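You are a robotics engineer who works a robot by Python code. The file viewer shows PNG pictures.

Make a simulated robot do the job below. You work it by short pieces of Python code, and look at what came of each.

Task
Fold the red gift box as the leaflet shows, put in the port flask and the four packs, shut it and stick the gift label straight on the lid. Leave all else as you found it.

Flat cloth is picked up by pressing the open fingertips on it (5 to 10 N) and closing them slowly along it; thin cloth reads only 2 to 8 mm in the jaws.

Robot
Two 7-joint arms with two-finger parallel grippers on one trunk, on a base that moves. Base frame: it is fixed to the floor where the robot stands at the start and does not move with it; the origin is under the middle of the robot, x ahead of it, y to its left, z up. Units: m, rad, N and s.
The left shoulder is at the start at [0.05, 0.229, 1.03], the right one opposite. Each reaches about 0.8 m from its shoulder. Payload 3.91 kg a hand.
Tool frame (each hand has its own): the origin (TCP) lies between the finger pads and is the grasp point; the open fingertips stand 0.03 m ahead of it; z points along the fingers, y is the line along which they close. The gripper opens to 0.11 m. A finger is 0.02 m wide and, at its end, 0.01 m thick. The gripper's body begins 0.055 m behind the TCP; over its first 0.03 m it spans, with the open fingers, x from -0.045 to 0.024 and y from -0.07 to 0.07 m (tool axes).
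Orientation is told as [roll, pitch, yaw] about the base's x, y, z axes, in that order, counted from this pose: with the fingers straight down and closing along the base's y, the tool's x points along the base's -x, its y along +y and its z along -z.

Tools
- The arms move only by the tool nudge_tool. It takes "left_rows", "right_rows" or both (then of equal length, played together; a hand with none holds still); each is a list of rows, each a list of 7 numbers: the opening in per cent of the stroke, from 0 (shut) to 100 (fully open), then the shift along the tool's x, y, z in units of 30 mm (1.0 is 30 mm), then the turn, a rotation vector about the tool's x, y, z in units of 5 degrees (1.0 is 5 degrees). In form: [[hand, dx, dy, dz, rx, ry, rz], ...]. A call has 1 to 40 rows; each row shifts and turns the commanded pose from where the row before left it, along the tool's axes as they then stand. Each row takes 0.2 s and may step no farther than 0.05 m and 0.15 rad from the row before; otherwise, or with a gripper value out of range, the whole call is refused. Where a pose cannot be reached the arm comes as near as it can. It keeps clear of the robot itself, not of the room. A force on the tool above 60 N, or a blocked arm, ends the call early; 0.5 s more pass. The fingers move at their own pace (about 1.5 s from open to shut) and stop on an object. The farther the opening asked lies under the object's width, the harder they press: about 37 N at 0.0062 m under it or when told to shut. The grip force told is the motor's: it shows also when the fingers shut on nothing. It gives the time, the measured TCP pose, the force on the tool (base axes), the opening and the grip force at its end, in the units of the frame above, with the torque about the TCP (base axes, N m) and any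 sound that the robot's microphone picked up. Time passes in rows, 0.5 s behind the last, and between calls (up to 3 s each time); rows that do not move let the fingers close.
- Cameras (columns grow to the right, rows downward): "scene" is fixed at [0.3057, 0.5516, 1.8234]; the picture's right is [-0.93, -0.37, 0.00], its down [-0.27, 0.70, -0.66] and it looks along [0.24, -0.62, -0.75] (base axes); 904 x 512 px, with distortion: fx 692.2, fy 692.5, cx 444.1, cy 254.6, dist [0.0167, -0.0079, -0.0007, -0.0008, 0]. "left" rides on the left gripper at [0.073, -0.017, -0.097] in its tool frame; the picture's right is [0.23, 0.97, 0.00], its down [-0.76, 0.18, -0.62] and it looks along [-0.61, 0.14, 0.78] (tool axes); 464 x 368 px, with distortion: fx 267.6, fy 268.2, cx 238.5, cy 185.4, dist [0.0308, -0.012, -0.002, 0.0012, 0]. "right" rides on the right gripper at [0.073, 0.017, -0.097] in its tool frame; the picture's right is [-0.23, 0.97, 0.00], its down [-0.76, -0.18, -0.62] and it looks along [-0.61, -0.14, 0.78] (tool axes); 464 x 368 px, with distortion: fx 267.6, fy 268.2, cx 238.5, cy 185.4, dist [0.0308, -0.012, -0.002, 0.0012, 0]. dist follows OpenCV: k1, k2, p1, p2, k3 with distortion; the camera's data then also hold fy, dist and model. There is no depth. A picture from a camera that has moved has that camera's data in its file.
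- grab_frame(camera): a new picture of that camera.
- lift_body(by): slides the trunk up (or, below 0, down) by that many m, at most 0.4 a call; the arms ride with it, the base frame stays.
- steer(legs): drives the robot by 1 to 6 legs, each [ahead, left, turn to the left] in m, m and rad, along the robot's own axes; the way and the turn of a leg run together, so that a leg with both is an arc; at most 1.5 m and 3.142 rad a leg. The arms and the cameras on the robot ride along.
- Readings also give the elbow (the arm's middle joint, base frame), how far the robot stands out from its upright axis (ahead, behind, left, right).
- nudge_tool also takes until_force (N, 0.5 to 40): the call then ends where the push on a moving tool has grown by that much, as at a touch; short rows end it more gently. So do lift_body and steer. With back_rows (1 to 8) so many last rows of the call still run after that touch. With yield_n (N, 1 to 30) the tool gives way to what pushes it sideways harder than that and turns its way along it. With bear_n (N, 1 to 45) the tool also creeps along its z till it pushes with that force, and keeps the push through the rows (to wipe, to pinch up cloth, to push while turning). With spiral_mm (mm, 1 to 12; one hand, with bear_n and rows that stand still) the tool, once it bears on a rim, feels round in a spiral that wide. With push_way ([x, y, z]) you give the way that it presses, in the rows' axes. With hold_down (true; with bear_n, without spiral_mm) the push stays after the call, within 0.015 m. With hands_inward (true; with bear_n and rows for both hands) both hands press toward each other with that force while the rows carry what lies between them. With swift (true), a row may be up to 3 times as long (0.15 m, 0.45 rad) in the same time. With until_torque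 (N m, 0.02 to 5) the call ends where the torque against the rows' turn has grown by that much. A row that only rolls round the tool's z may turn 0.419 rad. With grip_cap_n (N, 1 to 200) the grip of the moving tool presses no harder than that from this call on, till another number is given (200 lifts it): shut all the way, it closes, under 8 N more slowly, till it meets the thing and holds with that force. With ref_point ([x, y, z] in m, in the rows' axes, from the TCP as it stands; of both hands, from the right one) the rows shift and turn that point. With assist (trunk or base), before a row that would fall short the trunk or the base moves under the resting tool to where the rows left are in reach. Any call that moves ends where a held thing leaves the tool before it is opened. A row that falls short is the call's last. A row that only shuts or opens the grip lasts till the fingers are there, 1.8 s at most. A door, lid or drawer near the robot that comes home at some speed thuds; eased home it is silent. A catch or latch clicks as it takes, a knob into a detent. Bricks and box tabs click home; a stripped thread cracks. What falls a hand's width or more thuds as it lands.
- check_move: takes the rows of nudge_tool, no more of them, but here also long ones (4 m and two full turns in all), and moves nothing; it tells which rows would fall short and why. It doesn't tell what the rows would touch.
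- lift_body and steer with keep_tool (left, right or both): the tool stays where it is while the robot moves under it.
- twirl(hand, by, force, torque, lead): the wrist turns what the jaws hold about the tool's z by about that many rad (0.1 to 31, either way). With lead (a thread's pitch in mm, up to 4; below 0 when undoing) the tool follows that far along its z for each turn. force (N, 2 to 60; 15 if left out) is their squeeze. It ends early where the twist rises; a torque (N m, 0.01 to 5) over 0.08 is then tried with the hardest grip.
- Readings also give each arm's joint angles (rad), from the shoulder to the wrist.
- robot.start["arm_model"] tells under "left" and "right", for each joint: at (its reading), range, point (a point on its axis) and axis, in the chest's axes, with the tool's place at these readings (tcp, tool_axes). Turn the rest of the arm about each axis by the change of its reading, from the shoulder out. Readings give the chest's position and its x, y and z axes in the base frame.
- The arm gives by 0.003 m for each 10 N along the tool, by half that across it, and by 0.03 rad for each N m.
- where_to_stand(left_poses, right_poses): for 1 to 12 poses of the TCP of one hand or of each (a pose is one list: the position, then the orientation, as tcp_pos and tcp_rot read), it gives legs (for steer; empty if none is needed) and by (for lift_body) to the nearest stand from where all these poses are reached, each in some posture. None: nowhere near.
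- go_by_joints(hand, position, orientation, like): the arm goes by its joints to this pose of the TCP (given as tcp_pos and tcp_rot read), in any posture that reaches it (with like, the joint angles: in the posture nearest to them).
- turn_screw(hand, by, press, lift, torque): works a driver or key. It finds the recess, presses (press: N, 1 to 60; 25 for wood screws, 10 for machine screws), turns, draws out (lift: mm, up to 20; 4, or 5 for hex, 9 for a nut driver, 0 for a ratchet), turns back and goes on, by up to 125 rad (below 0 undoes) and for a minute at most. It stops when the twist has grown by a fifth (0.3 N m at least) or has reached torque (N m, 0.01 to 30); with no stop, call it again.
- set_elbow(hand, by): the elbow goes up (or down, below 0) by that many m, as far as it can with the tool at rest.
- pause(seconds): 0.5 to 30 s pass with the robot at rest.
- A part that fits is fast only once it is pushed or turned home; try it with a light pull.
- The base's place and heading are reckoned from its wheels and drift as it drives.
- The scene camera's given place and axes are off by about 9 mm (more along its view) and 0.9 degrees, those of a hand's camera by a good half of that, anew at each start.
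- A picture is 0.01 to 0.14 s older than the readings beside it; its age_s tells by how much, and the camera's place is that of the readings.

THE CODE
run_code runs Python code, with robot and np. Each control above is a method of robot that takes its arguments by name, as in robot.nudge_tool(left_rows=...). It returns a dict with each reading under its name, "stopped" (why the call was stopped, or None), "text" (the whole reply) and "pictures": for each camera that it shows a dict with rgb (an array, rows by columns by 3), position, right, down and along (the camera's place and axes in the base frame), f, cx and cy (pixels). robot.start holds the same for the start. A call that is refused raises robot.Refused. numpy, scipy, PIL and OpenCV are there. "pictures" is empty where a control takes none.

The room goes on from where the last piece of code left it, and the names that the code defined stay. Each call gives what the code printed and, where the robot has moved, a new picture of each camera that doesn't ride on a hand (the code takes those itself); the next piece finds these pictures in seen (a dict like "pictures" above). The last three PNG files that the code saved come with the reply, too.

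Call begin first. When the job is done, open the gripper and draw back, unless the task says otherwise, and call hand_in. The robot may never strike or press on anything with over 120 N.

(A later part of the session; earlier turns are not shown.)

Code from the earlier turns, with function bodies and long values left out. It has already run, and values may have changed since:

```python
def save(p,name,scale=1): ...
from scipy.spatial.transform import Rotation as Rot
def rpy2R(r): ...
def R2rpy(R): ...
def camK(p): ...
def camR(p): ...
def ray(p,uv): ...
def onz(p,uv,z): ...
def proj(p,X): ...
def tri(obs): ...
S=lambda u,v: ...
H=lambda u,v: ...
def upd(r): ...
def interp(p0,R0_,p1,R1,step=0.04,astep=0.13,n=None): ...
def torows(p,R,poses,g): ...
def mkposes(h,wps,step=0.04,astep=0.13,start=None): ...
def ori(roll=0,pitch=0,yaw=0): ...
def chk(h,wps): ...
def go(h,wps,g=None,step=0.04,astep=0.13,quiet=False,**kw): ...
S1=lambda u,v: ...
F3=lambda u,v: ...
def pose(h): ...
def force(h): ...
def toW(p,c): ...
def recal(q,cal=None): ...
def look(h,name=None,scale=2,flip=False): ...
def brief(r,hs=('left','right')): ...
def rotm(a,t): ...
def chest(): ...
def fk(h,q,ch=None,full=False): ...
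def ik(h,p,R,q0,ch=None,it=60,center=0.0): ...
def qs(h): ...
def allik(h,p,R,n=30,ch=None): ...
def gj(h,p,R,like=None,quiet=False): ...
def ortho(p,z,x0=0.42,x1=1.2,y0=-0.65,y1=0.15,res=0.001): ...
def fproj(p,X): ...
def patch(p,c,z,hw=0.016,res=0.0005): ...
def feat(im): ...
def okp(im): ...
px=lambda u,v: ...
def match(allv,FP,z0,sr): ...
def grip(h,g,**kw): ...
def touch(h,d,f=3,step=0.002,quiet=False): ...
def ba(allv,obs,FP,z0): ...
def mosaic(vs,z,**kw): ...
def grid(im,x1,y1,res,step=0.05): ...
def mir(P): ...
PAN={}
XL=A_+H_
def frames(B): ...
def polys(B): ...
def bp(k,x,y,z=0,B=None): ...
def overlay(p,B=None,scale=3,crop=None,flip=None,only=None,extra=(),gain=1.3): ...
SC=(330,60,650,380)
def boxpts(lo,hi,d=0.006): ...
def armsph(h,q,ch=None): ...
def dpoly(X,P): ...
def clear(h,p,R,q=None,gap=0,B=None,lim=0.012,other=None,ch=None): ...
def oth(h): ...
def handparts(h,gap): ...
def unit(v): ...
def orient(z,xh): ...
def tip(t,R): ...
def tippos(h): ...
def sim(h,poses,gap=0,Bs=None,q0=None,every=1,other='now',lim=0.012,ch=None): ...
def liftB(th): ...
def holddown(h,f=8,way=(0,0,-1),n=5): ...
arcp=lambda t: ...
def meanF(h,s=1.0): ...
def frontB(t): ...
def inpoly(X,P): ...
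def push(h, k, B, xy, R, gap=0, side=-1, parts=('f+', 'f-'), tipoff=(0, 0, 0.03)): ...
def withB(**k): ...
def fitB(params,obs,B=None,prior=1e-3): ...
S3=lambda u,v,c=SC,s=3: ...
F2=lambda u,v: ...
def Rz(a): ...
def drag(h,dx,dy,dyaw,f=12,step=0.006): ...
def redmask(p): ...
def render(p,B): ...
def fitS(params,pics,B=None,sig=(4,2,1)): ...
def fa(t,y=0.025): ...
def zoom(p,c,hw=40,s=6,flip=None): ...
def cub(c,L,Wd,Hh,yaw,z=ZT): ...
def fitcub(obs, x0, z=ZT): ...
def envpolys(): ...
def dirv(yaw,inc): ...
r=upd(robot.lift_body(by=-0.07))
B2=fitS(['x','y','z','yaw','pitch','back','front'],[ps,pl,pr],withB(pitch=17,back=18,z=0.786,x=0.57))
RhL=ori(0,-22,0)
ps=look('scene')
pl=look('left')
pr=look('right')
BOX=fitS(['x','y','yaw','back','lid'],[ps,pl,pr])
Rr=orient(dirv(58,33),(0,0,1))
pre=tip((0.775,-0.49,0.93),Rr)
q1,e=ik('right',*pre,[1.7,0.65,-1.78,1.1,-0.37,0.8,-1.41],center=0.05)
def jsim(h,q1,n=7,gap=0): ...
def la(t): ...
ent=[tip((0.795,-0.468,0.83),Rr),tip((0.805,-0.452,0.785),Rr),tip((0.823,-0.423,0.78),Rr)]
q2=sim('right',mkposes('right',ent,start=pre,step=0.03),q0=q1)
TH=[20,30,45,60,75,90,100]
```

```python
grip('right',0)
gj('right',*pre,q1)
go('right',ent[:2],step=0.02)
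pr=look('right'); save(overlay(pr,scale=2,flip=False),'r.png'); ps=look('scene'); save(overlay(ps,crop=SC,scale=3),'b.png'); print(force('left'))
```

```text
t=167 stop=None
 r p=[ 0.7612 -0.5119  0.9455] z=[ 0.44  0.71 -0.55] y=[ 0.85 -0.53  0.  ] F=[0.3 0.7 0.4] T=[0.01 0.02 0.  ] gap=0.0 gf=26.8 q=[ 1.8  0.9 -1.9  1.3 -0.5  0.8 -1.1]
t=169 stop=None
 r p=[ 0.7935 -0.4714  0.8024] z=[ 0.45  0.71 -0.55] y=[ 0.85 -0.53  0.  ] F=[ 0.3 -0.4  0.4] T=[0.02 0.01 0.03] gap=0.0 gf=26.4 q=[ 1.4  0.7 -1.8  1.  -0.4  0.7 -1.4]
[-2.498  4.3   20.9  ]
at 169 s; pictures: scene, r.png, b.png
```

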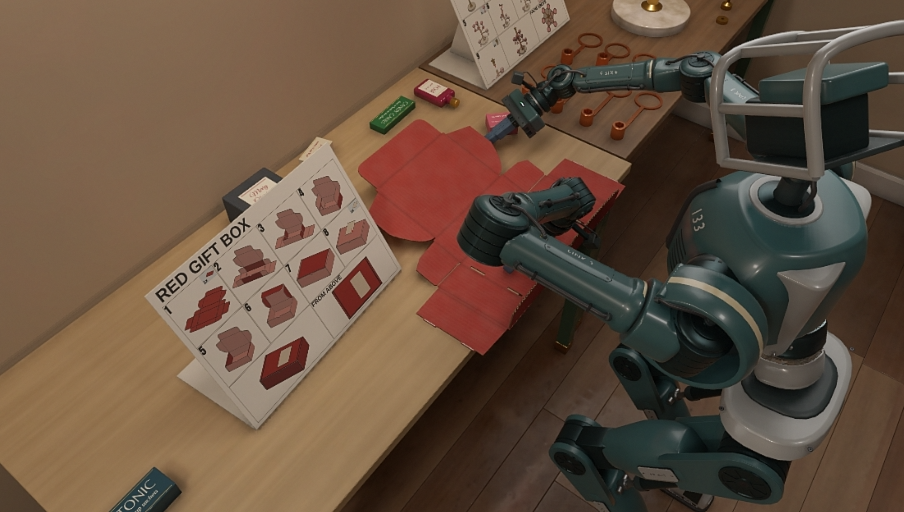

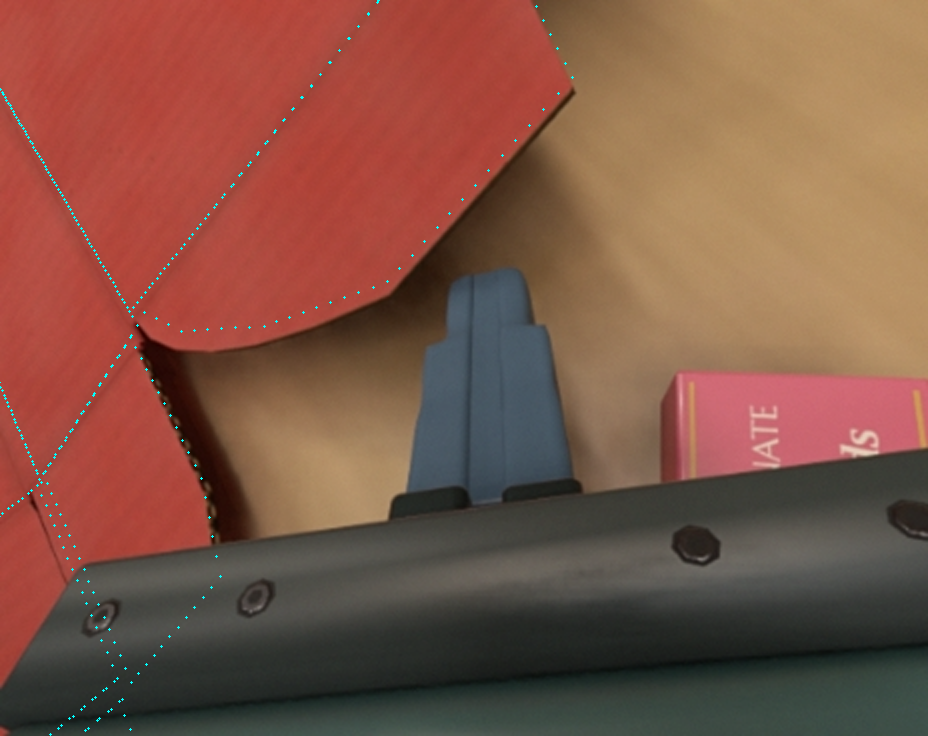

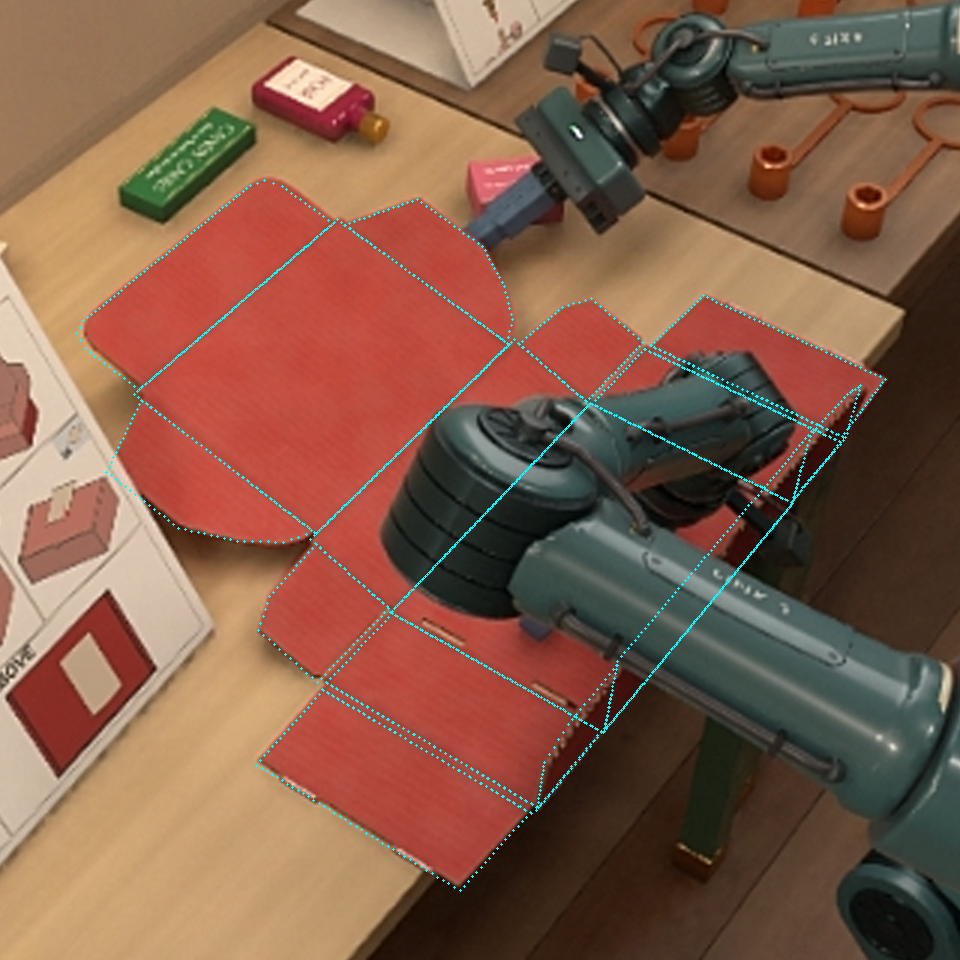

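```python
go('right',[ent[2]]+[la(t) for t in (24,30,37,45,52,60)],step=0.012)
pr=look('right'); ps=look('scene'); B2=fitS(['back','lid','dR'],[ps,pr],withB(back=52,lid=8,dR=10))
save(overlay(pr,B2,scale=2,flip=False),'r.png');  save(overlay(ps,B2,crop=(330,20,650,360),scale=3),'b.png'); print(force('left'))
```

```text
t=172 stop=None
 r p=[ 0.7626 -0.4195  0.8972] z=[ 0.26  0.86 -0.43] y=[ 0.96 -0.29  0.01] F=[-0.3 -2.9 -2.7] T=[-0.17 -0.02  0.02] gap=0.0 gf=27.2 q=[ 1.5  0.7 -1.7  1.1 -0.4  0.9 -1.4]
{'back': 48.3, 'lid': -1.0, 'dR': 33.0} info [17.5 13.3  7.1]
[-0.5592  4.4054 22.2   ]
at 173 s; pictures: scene, r.png, b.png
```

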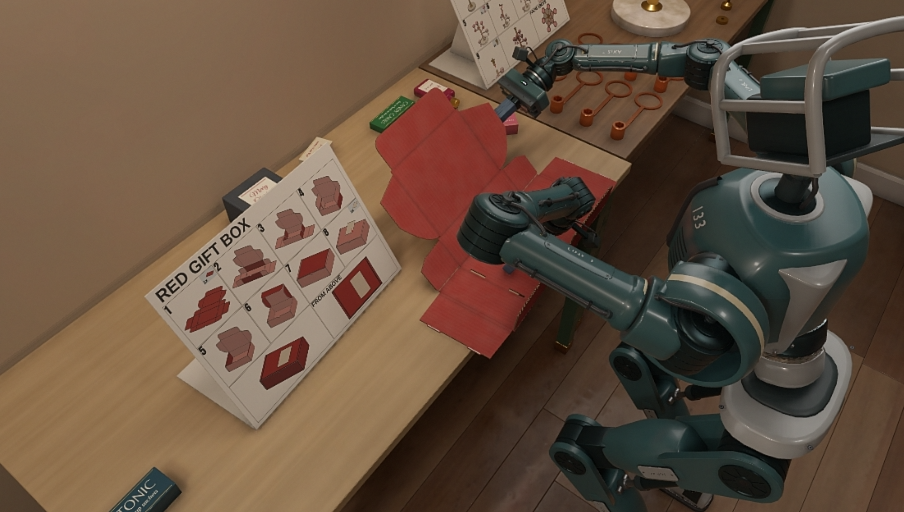

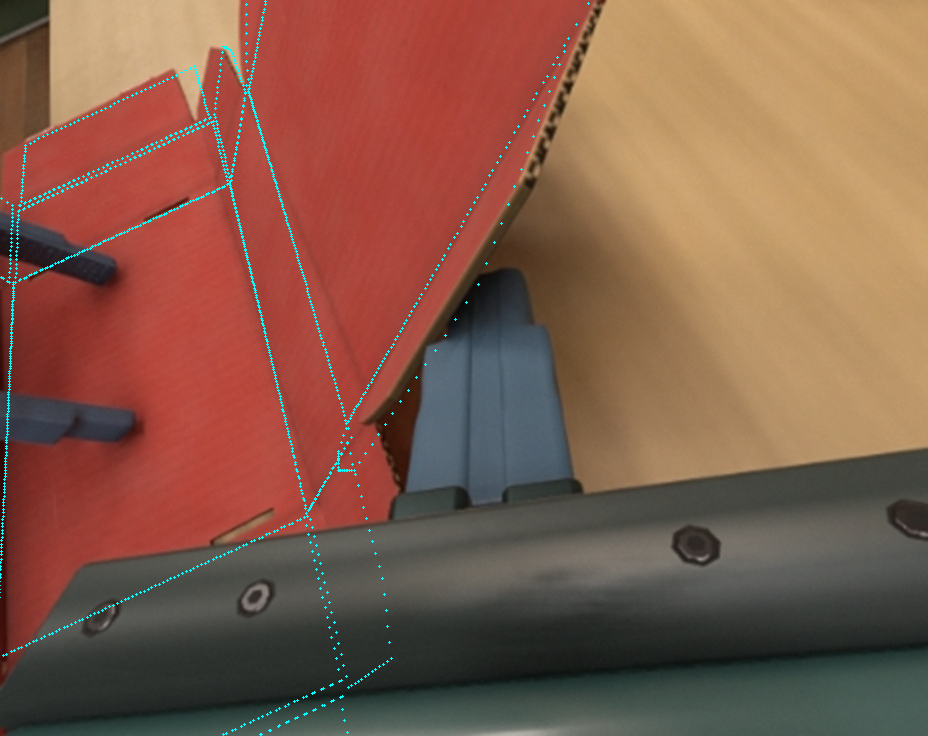

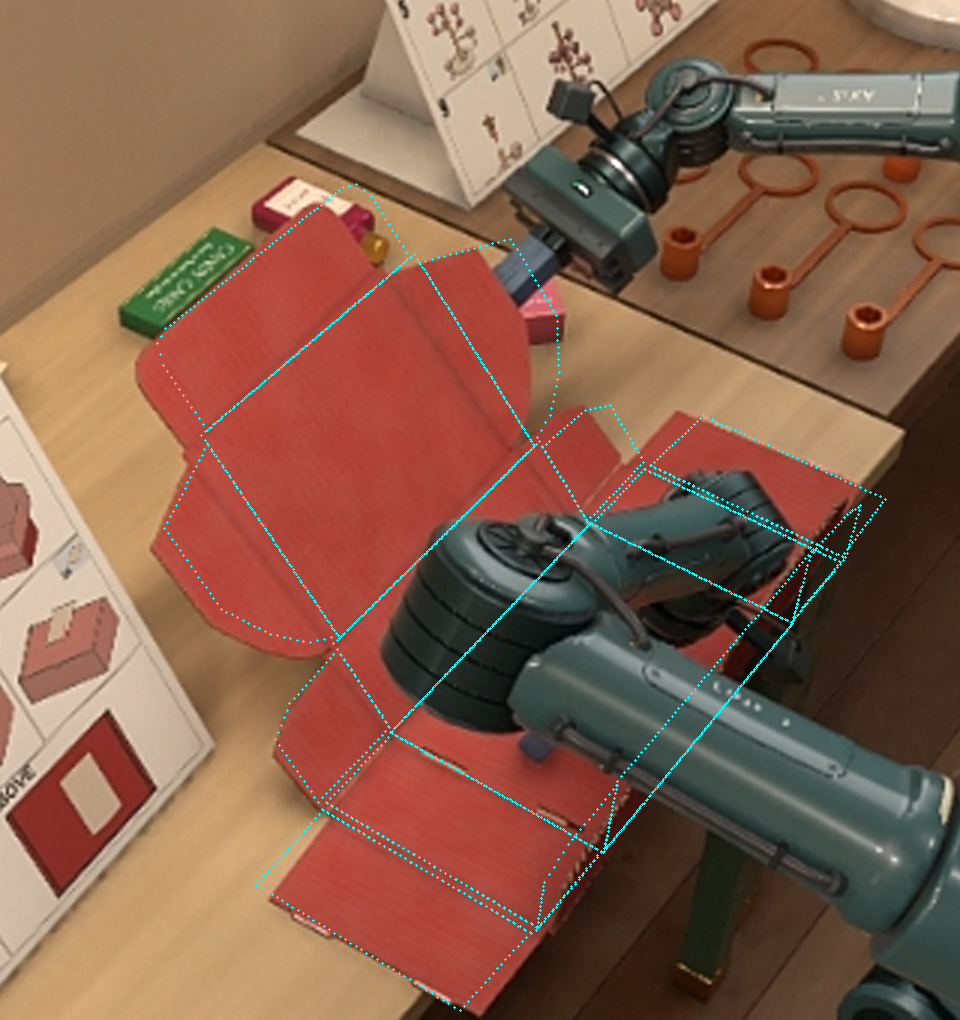

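```python
B2=fitS(['x','y','z','yaw','pitch','back','lid','dR'],[ps,pr],withB(back=50,lid=5,dR=25,yaw=3))
save(overlay(pr,B2,scale=2,flip=False),'r.png');  save(overlay(ps,B2,crop=(330,20,650,380),scale=3),'b.png'); print(meanF('right'),force('left'),pose('left')[0])
```

```text
{'x': 0.5691, 'y': -0.255, 'z': 0.7625, 'yaw': 3.9, 'pitch': 1.5, 'back': 45.9, 'lid': 2.4, 'dR': 39.1} info [ 6.5  5.7  5.2  6.1  8.7 16.4 12.4  8.6]
[-1.3  -3.66 -3.9 ] [-1.1647  4.3467 21.5   ] [ 0.5522 -0.2289  0.7942]
at 174 s; pictures: scene, r.png, b.png
```

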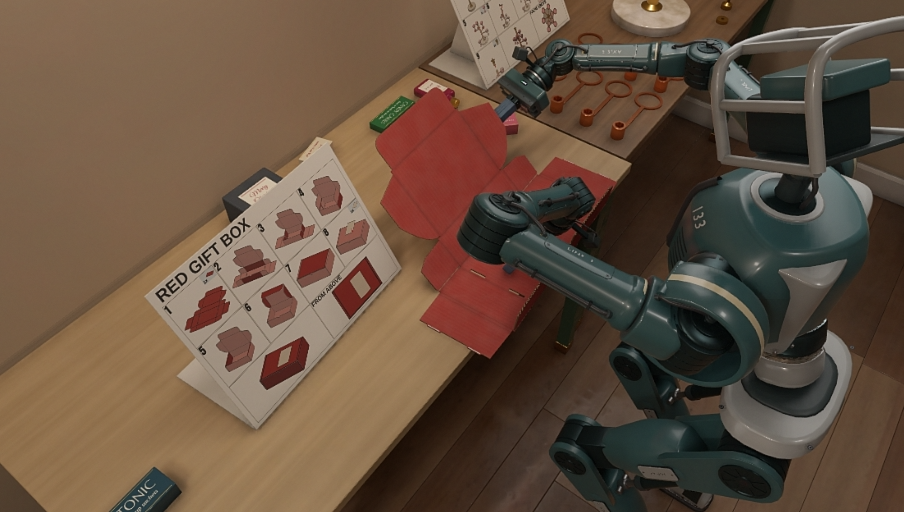

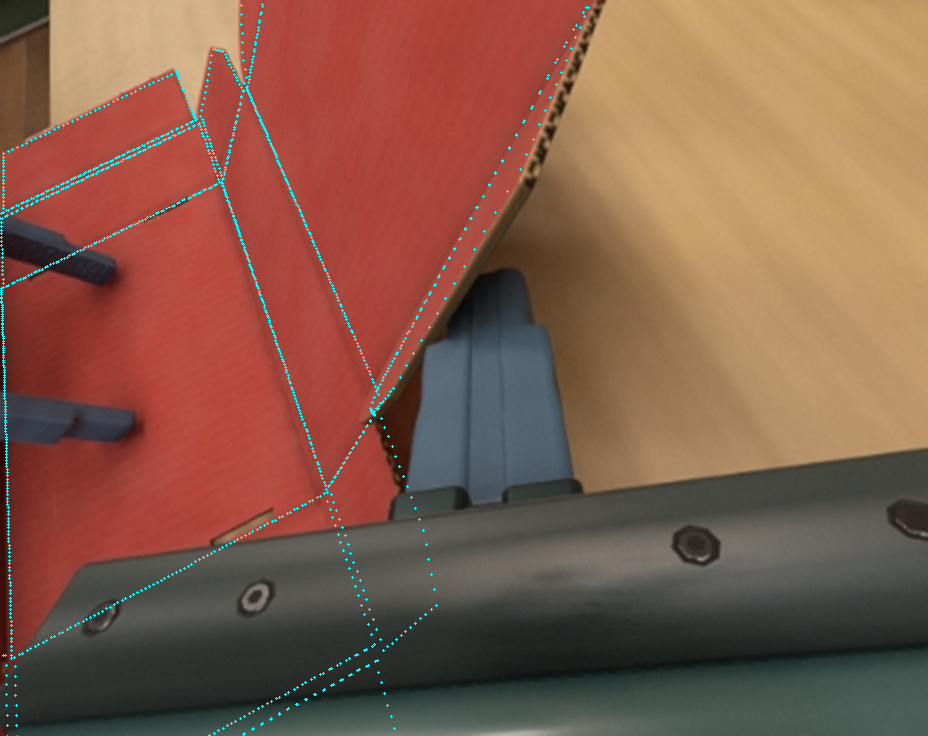

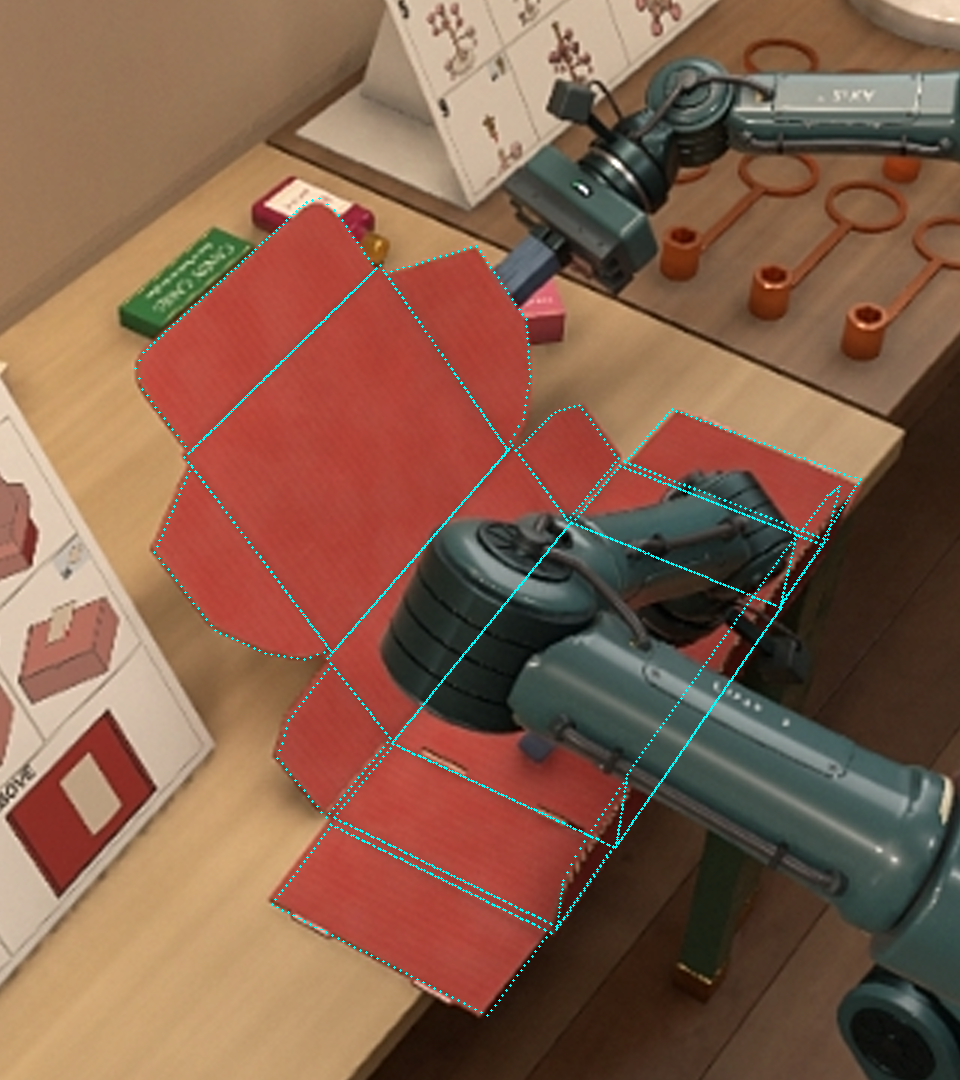

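```python
def inpanel(k,X,B=None):
    R,t=frames(B or BOX)[k]; return R.T@(np.array(X)-t)
B2=fitS(['x','y','z','yaw','pitch','roll','back','lid','dR'],[ps,pr],B2)
print(inpanel('dR',tippos('right'),B2)-[XL,0,0],inpanel('lid',tippos('right'),B2)-[XL,0,0])
BOX.update(x=B2['x'],y=B2['y'],yaw=B2['yaw'])
R1=orient((0.17,0.98,0.02),(0,0,1))
t0=tippos('right'); w1=tip(t0+[-0.004,-0.002,-0.006],R1)
w2=push('right','lid',withB(back=50,lid=0),(XL+0.075,-0.103),R1); print(t0,w2[0]+0.03*R1[:,2])
PS=mkposes('right',[w1,w2],step=0.015,astep=0.15); q=sim('right',PS,Bs=[withB(back=48,lid=0,dR=15)]*len(PS))
def lb(t):
    f=np.clip((t-50)/60,0,1); R=orient((0.17-0.45*f,0.98,0.02-0.25*f),(0,0,1))
    return push('right','lid',withB(back=t,lid=0),(XL+0.075-0.05*f,-0.103),R)
TH=[50,60,70,80,90,100,110,124]; sim('right',[lb(t) for t in TH],Bs=[withB(back=t,lid=0,dR=8) for t in TH],q0=q)
chk('right',[w1,w2]+[lb(t) for t in TH])
```

```text
{'x': 0.5693, 'y': -0.2547, 'z': 0.7608, 'yaw': 4.0, 'pitch': 1.0, 'roll': 0.5, 'back': 45.2, 'lid': 3.1, 'dR': 40.6} info [ 6.5  5.8  5.3  6.   8.8  9.7 16.4 12.4  8.6]
[ 0.0913 -0.1511 -0.0126] [ 0.0913 -0.1514  0.0117]
[ 0.7705 -0.3935  0.8844] [ 0.7701 -0.3438  0.8636]
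0 [ 0.762 -0.421  0.892]  j3 0.99 {'f+:dR': 0, 'f-:dR': 0}
1 [ 0.762 -0.422  0.888]  j4 0.94 {'f+:dR': 0, 'f-:dR': 0}
2 [ 0.762 -0.424  0.883]  j4 0.84 {'f+:dR': 0, 'f-:dR': 0}
3 [ 0.761 -0.425  0.878]  j4 0.72 {'f+:dR': 0, 'f-:dR': 0}
4 [ 0.762 -0.412  0.874]  j4 0.73 {'f+:dR': 1, 'f-:dR': 0}
5 [ 0.763 -0.399  0.87 ]  j4 0.74 {'f+:lid': 10, 'f+:dR': 1, 'f-:lid': 8, 'f-:dR': 0}
6 [ 0.764 -0.386  0.867]  j4 0.74 {'f+:lid': 2, 'f+:dR': 2, 'f-:lid': 0, 'f-:dR': 0}
7 [ 0.765 -0.373  0.863]  j4 0.74 {'f+:lid': 4, 'f+:dR': 3, 'f-:lid': 0, 'f-:dR': 0, 'body:dR': 6}
0 [ 0.765 -0.373  0.863]  j4 0.74 {'f+:lid': 9, 'f+:dR': 7, 'f-:lid': 1, 'f-:dR': 0, 'body:dR': 4}
1 [ 0.743 -0.375  0.875]  j6 0.83 {'f+:lid': 9, 'f+:dR': 8, 'f-:lid': 1, 'f-:dR': 0, 'body:dR': 4}
2 [ 0.72  -0.377  0.882]  j6 0.80 {'f+:lid': 10, 'f+:dR': 10, 'f-:lid': 1, 'f-:dR': 0, 'body:dR': 5}
3 [ 0.697 -0.379  0.884]  j6 0.77 {'f+:lid': 11, 'f+:dR': 11, 'f-:lid': 1, 'f-:dR': 0, 'body:dR': 3}
4 [ 0.676 -0.38   0.881]  j6 0.72 {'f+:lid': 11, 'f-:lid': 1, 'f-:dR': 0, 'body:dR': 4}
5 [ 0.66  -0.381  0.874]  j6 0.67 {'f+:lid': 11, 'f-:lid': 1, 'f-:dR': 2, 'body:dR': 7}
6 [ 0.647 -0.381  0.865]  j6 0.62 {'f+:lid': 10, 'f-:lid': 1, 'f-:dR': 4, 'body:dR': 9}
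7 [ 0.625 -0.383  0.858]  j6 0.67 {'f+:lid': 9, 'f-:lid': 1, 'f-:dR': 4}
14 every row is in reach
at 174 s; pictures: scene
```

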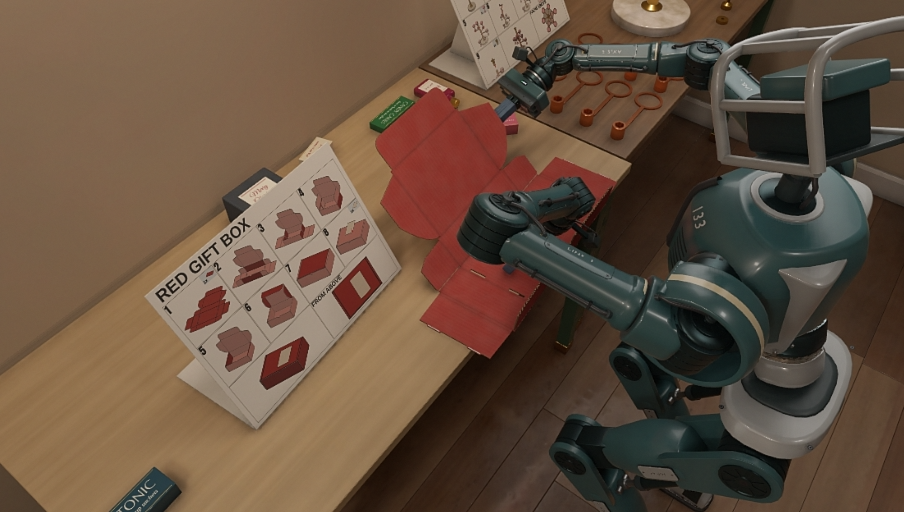

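```python
def lidR(t,a=0.22,b=0.0):
    Rl_,_=frames(withB(back=t,lid=0))['lid']; return orient(Rl_@np.array([a,1,b]),Rl_[:,2])
t0=tippos('right'); Rn=pose('right')[1]
w0=tip(t0+0.045*np.array([0.62,0,-0.78])+[-0.003,-0.006,-0.003],Rn)
w1=tip(w0[0]+0.03*Rn[:,2]+[0.002,0,-0.003],lidR(32))
w2=push('right','lid',withB(back=31,lid=0),(XL+0.075,-0.10),lidR(32)); print(w1[0],w2[0])
PS=mkposes('right',[w0,w1,w2],step=0.025,astep=0.2); q=sim('right',PS,Bs=[withB(back=31,lid=0,dR=15)]*len(PS))
def lb(t): return push('right','lid',withB(back=t,lid=0),(XL+0.075,-0.10),lidR(t))
TH=[32,45,60,75,90,100]; sim('right',[lb(t) for t in TH],Bs=[withB(back=t,lid=0,dR=8) for t in TH],q0=q)
p,R=pose('right'); c=robot.check_move(right_rows=torows(p,R,mkposes('right',[w0,w1,w2]+[lb(t) for t in TH]),0))['text']; print(c)
```

```text
[ 0.794  -0.4291  0.8399] [ 0.7903 -0.3687  0.8248]
0 [ 0.775 -0.422  0.878]  j3 0.92 {'f+:dR': 4, 'f-:dR': 10}
1 [ 0.788 -0.425  0.859]  j4 0.84 {'f+:dR': 0, 'f-:dR': 0}
2 [ 0.789 -0.426  0.855]  j4 0.77 {'f+:dR': 0, 'f-:dR': 0}
3 [ 0.79  -0.427  0.852]  j4 0.64 {'f+:dR': 0, 'f-:dR': 0}
4 [ 0.791 -0.428  0.848]  j4 0.42 {'f+:dR': 0, 'f-:dR': 0}
5 [ 0.793 -0.428  0.844] ERR 0.012 j4 0.03 {'f+:dR': 0, 'f-:dR': 0, 'body:pink': 9, 'arm:rings': 13, 'arm:pink': 19}
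6 [ 0.794 -0.429  0.84 ] ERR 0.031 j4 0.03 {'f+:dR': 0, 'f-:dR': 0, 'body:table': 12, 'body:pink': 0, 'arm:table': 18, 'arm:rings': 6, 'arm:pink': 13}
7 [ 0.793 -0.409  0.835] ERR 0.028 j4 0.03 {'f+:dR': 0, 'f-:dR': 0, 'body:table': 7, 'body:pink': 1, 'arm:table': 12, 'arm:rings': 20, 'arm:pink': 3}
8 [ 0.792 -0.389  0.83 ] ERR 0.025 j4 0.03 {'f+:lid': 2, 'f+:dR': 0, 'f-:lid': 1, 'f-:dR': 0, 'body:eBR': 10, 'body:table': 2, 'body:pink': 0, 'arm:table': 5, 'arm:pink': -6}
9 [ 0.79  -0.369  0.825] ERR 0.023 j4 0.03 {'f+:lid': 1, 'f+:dR': 1, 'f-:lid': 1, 'f-:dR': 1, 'body:eBR': 3, 'body:dR': 7, 'body:table': 0, 'body:pink': 7, 'arm:table': 0, 'arm:pink': -13}
0 [ 0.789 -0.369  0.827] ERR 0.021 j4 0.03 {'f+:lid': 1, 'f+:dR': 1, 'f-:lid': 1, 'f-:dR': 1, 'body:eBR': 4, 'body:dR': 6, 'body:table': 0, 'body:pink': 8, 'arm:table': 1, 'arm:pink': -13}
1 [ 0.771 -0.37   0.854]  j4 0.10 {'f+:lid': 1, 'f+:dR': 1, 'f-:lid': 1, 'f-:dR': 1, 'body:eBR': 4, 'body:dR': 6, 'arm:table': 13, 'arm:pink': -6}
2 [ 0.743 -0.372  0.879]  j7 0.20 {'f+:lid': 1, 'f+:dR': 1, 'f-:lid': 1, 'f-:dR': 1, 'body:eBR': 4, 'body:dR': 6, 'arm:pink': 19}
3 [ 0.71  -0.374  0.896]  j7 0.05 {'f+:lid': 1, 'f+:dR': 1, 'f-:lid': 1, 'f-:dR': 1, 'body:eBR': 4, 'body:dR': 6}
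4 [ 0.674 -0.377  0.904]  j7 0.04 {'f+:lid': 1, 'f+:dR': 1, 'f-:lid': 1, 'f-:dR': 1, 'body:eBR': 4, 'body:dR': 6}
5 [ 0.649 -0.379  0.903]  j7 0.03 {'f+:lid': 1, 'f+:dR': 1, 'f-:lid': 1, 'f-:dR': 1, 'body:eBR': 4, 'body:dR': 6, 'arm:eFR': 21}
right hand would fall short: row 8, 9 (row 8: joint 4 at its end (1 is at the shoulder); short by 0.004 m and 0.122 rad; another posture of the arm reaches the last pose; with assist the robot looks for a place from which the rows are in reach)
at 174 s; pictures: scene
```

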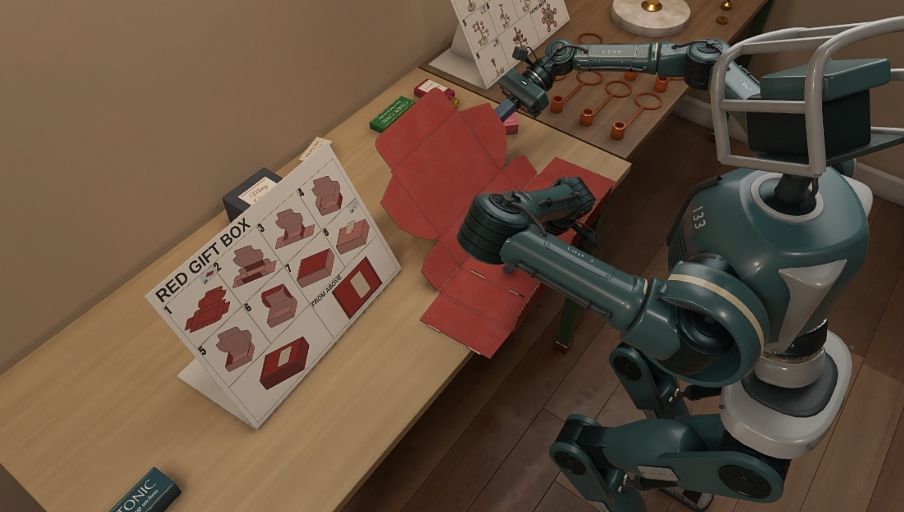

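```python
def contactpt(h,k,B,gap=0):
    p,R=pose(h); hp=handparts(h,gap); X=np.r_[hp['f+'],hp['f-']]; Rp,tp=frames(B)[k]; Y=(X@R.T+p-tp)@Rp
    m=inpoly(Y,PAN[k][3]); i=np.where(m)[0][Y[m,2].argmax()]; return X[i],Y[i]
print(contactpt('right','dR',B2))
p,R=pose('right'); go('right',[(p+[-0.001,-0.009,-0.005],None)],step=0.003); print(meanF('right'))
pr=look('right'); ps=look('scene'); B2=fitS(['x','y','yaw','back','lid','dR'],[ps,pr],{**B2,'z':0.761,'pitch':0,'roll':0})
print(contactpt('right','dR',B2))
save(overlay(pr,B2,scale=2,flip=False),'r.png')
```

```text
(array([ 0.01 , -0.015,  0.005]), array([ 0.2504, -0.1785,  0.0017]))
t=175 stop=None
 r p=[ 0.7618 -0.4273  0.894 ] z=[ 0.26  0.87 -0.43] y=[ 0.96 -0.29  0.  ] F=[ 1.7  0.1 -0.6] T=[-0.02 -0.01  0.02] gap=0.0 gf=26.7 q=[ 1.5  0.8 -1.7  1.1 -0.4  0.9 -1.4]
[ 1.31  0.14 -0.9 ]
{'x': 0.5681, 'y': -0.2561, 'yaw': 3.9, 'back': 37.9, 'lid': 12.9, 'dR': 31.7} info [ 6.7  5.   5.5 15.4 11.9  7.9]
(array([ 0.01, -0.01,  0.03]), array([ 0.249 , -0.1576,  0.0013]))
at 176 s; pictures: scene, r.png
```

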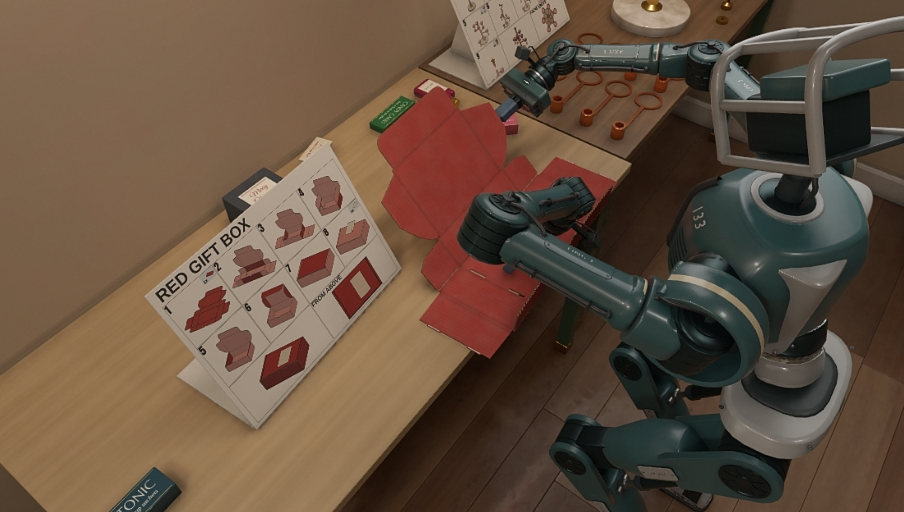

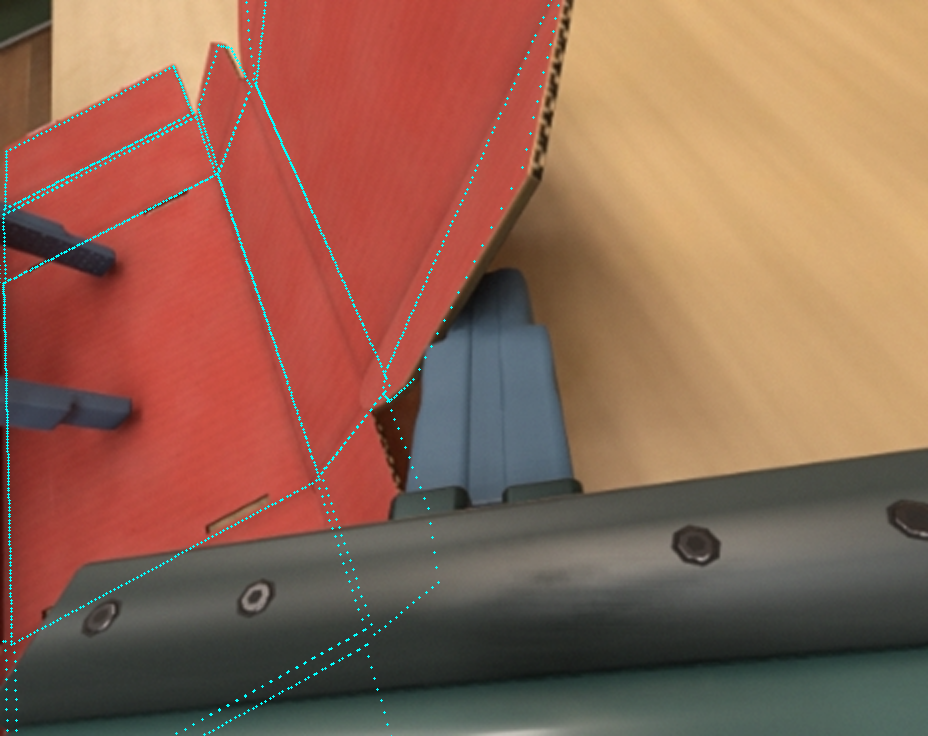

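```python
def axisof(k,B=None):
    B=B or BOX; par,hp,ax,_=PAN[k]; R,t=frames(B)[par]; return t+R@np.array([*hp,0.]),R@np.array([*ax,0.])
def arcmove(h,k,deg,c,Rend=None,dr=0,dy=0,n=None,start=None,B=None):
    p,R=start or pose(h); o,a=axisof(k,B); X=p+R@np.array(c); n=n or max(1,int(np.ceil(abs(deg)/3))); out=[]
    rv=np.zeros(3) if Rend is None else Rot.from_matrix(R.T@Rend).as_rotvec()
    v=X-o; vr=unit(v-a*(v@a))
    for i in range(1,n+1):
        s=i/n; Q=R@Rot.from_rotvec(rv*s).as_matrix(); Xi=o+rotm(a,np.radians(deg*s))@(v+vr*dr*s+a*dy*s)
        out.append((Xi-Q@np.array(c),Q))
    return out
def polar(h,k,c,F=None,B=None):
    p,R=pose(h); o,a=axisof(k,B); v=p+R@np.array(c)-o; vr=v-a*(v@a); r=np.linalg.norm(vr); vr/=r; F=force(h) if F is None else F
    return dict(r=round(r,4),Fr=round(F@vr,1),Ft=round(F@np.cross(a,vr),1),Fa=round(F@a,1),elev=round(np.degrees(np.arctan2(vr[2],vr[0])),1))
BOX.update(x=0.5685,y=-0.2555,yaw=3.9)
c=(0.01,-0.012,0.018)
for i in range(3):
    Rn=orient(dirv(73+6*(i+1),25-3*(i+1)),(0,0,1))
    go('right',arcmove('right','back',12,c,Rn,dr=-0.0005,dy=0.001),quiet=True); F=meanF('right',0.8); o=polar('right','back',c,F); print(o)
    if max(abs(o['Fr']),abs(o['Fa']))>2.5: break
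pr=look('right'); ps=look('scene'); B2=fitS(['x','y','yaw','back','lid','dR'],[ps,pr],{**B2,'back':43+12*(i+1),'lid':8,'dR':25})
save(overlay(pr,B2,scale=2,flip=False),'r.png');  save(overlay(ps,B2,crop=(330,20,650,380),scale=3),'b.png')
```

```text
{'r': np.float64(0.1623), 'Fr': np.float64(-0.5), 'Ft': np.float64(-1.1), 'Fa': np.float64(1.6), 'elev': np.float64(67.5)}
{'r': np.float64(0.1632), 'Fr': np.float64(0.0), 'Ft': np.float64(-1.3), 'Fa': np.float64(0.9), 'elev': np.float64(79.8)}
{'r': np.float64(0.1618), 'Fr': np.float64(1.0), 'Ft': np.float64(-1.8), 'Fa': np.float64(1.0), 'elev': np.float64(91.4)}
{'x': 0.5649, 'y': -0.2566, 'yaw': 2.8, 'back': 75.3, 'lid': 8.0, 'dR': 34.7} info [ 6.8  2.1  6.  16.5 12.7  3.6]
at 182 s; pictures: scene, r.png, b.png
```

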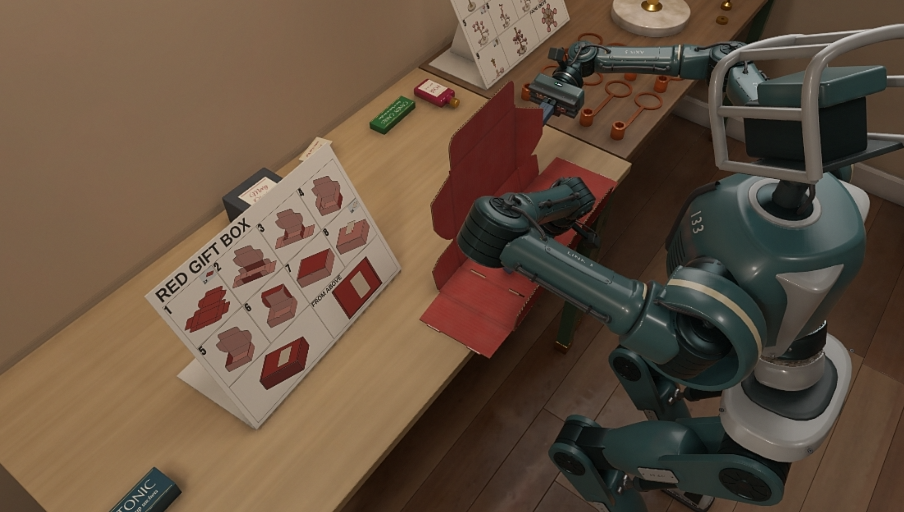

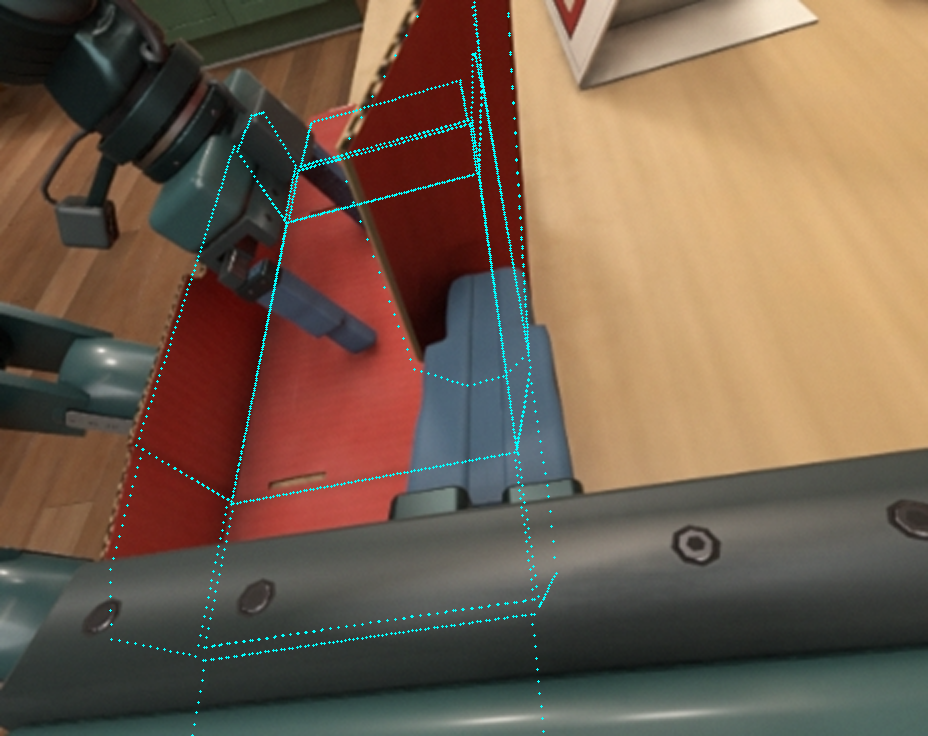

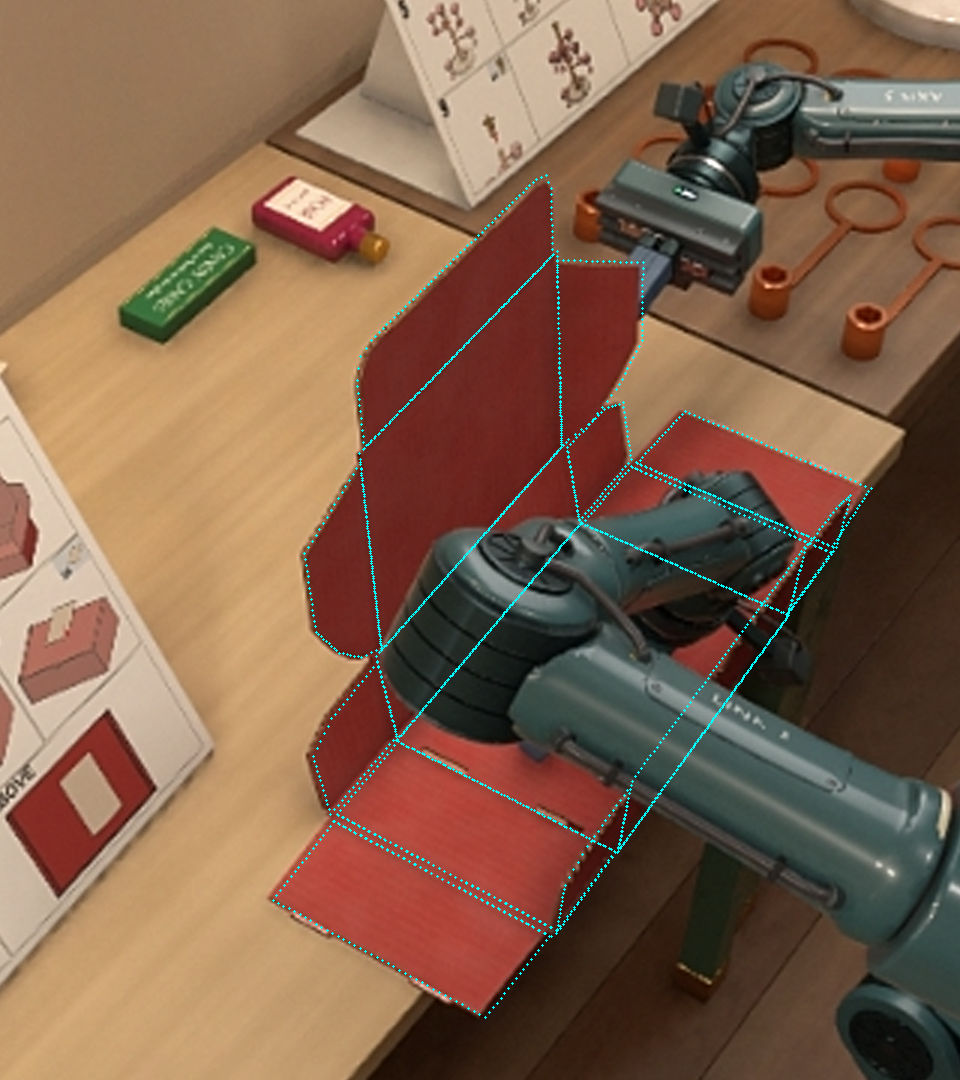

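```python
BOX.update(x=0.5665,y=-0.256,yaw=3.3)
print(clear('left',*pose('left'),qs('left'),0.11,withB(back=99,lid=12,dR=35),lim=0.03))
for i in range(2):
    Rn=orient(dirv(97+6*i,15),(0,0,1))
    go('right',arcmove('right','back',12,c,Rn,dr=0.0003,dy=0.001),quiet=True); F=meanF('right',0.8); o=polar('right','back',c,F); print(o)
    if max(abs(o['Fr']),abs(o['Fa']))>2.8: break
ps=look('scene'); B2=fitS(['x','y','yaw','back','lid','dR'],[ps],{**B2,'back':99})
save(overlay(ps,B2,crop=(330,20,650,380),scale=3),'a.png')
go('right',arcmove('right','back',-52,c,orient(dirv(85,15),(0,0,1)),dy=0.01,n=10))
go('right',[(pose('right')[0]+[0.0,-0.05,0.0],None)])
pr=look('right'); ps=look('scene'); BOX=fitS(['x','y','yaw','back','lid','dR'],[ps,pr],{**B2,'back':68,'lid':-2,'dR':5})
save(overlay(pr,scale=2,flip=False),'r.png');  save(overlay(ps,crop=(330,20,650,380),scale=3),'b.png')
```

```text
{'f+:base': 2, 'f+:table': 3, 'f-:base': 2, 'f-:table': 3, 'body:front': 25, 'cam:front': 26, 'arm:tuck': 37}
{'r': np.float64(0.1618), 'Fr': np.float64(1.2), 'Ft': np.float64(-1.2), 'Fa': np.float64(0.8), 'elev': np.float64(101.9)}
{'r': np.float64(0.1622), 'Fr': np.float64(0.0), 'Ft': np.float64(-1.7), 'Fa': np.float64(-0.4), 'elev': np.float64(113.8)}
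{'x': 0.5668, 'y': -0.2553, 'yaw': 3.0, 'back': 101.6, 'lid': 8.3, 'dR': 32.6} info [2.1 1.3 2.7 5.2 4.2 0.5]
t=188 stop=None
 r p=[ 0.7456 -0.4439  0.9012] z=[ 0.08  0.96 -0.26] y=[ 1.   -0.08  0.01] F=[-0.6 -0.9  0.1] T=[-0.01  0.01  0.  ] gap=0.0 gf=26.7 q=[ 1.4  0.7 -1.6  0.9 -0.3  1.3 -1.7]
t=189 stop=None
 r p=[ 0.7454 -0.4942  0.8996] z=[ 0.08  0.96 -0.26] y=[ 1.   -0.08  0.01] F=[-0.   0.4 -0.3] T=[-0.03 -0.02  0.01] gap=0.0 gf=26.6 q=[ 1.4  0.7 -1.6  0.7 -0.3  1.4 -1.7]
{'x': 0.5661, 'y': -0.2547, 'yaw': 3.3, 'back': 52.8, 'lid': 13.6, 'dR': 22.9} info [ 6.2  2.4  6.2 12.4  8.6  2.8]
at 189 s; pictures: scene, a.png, r.png, b.png
```

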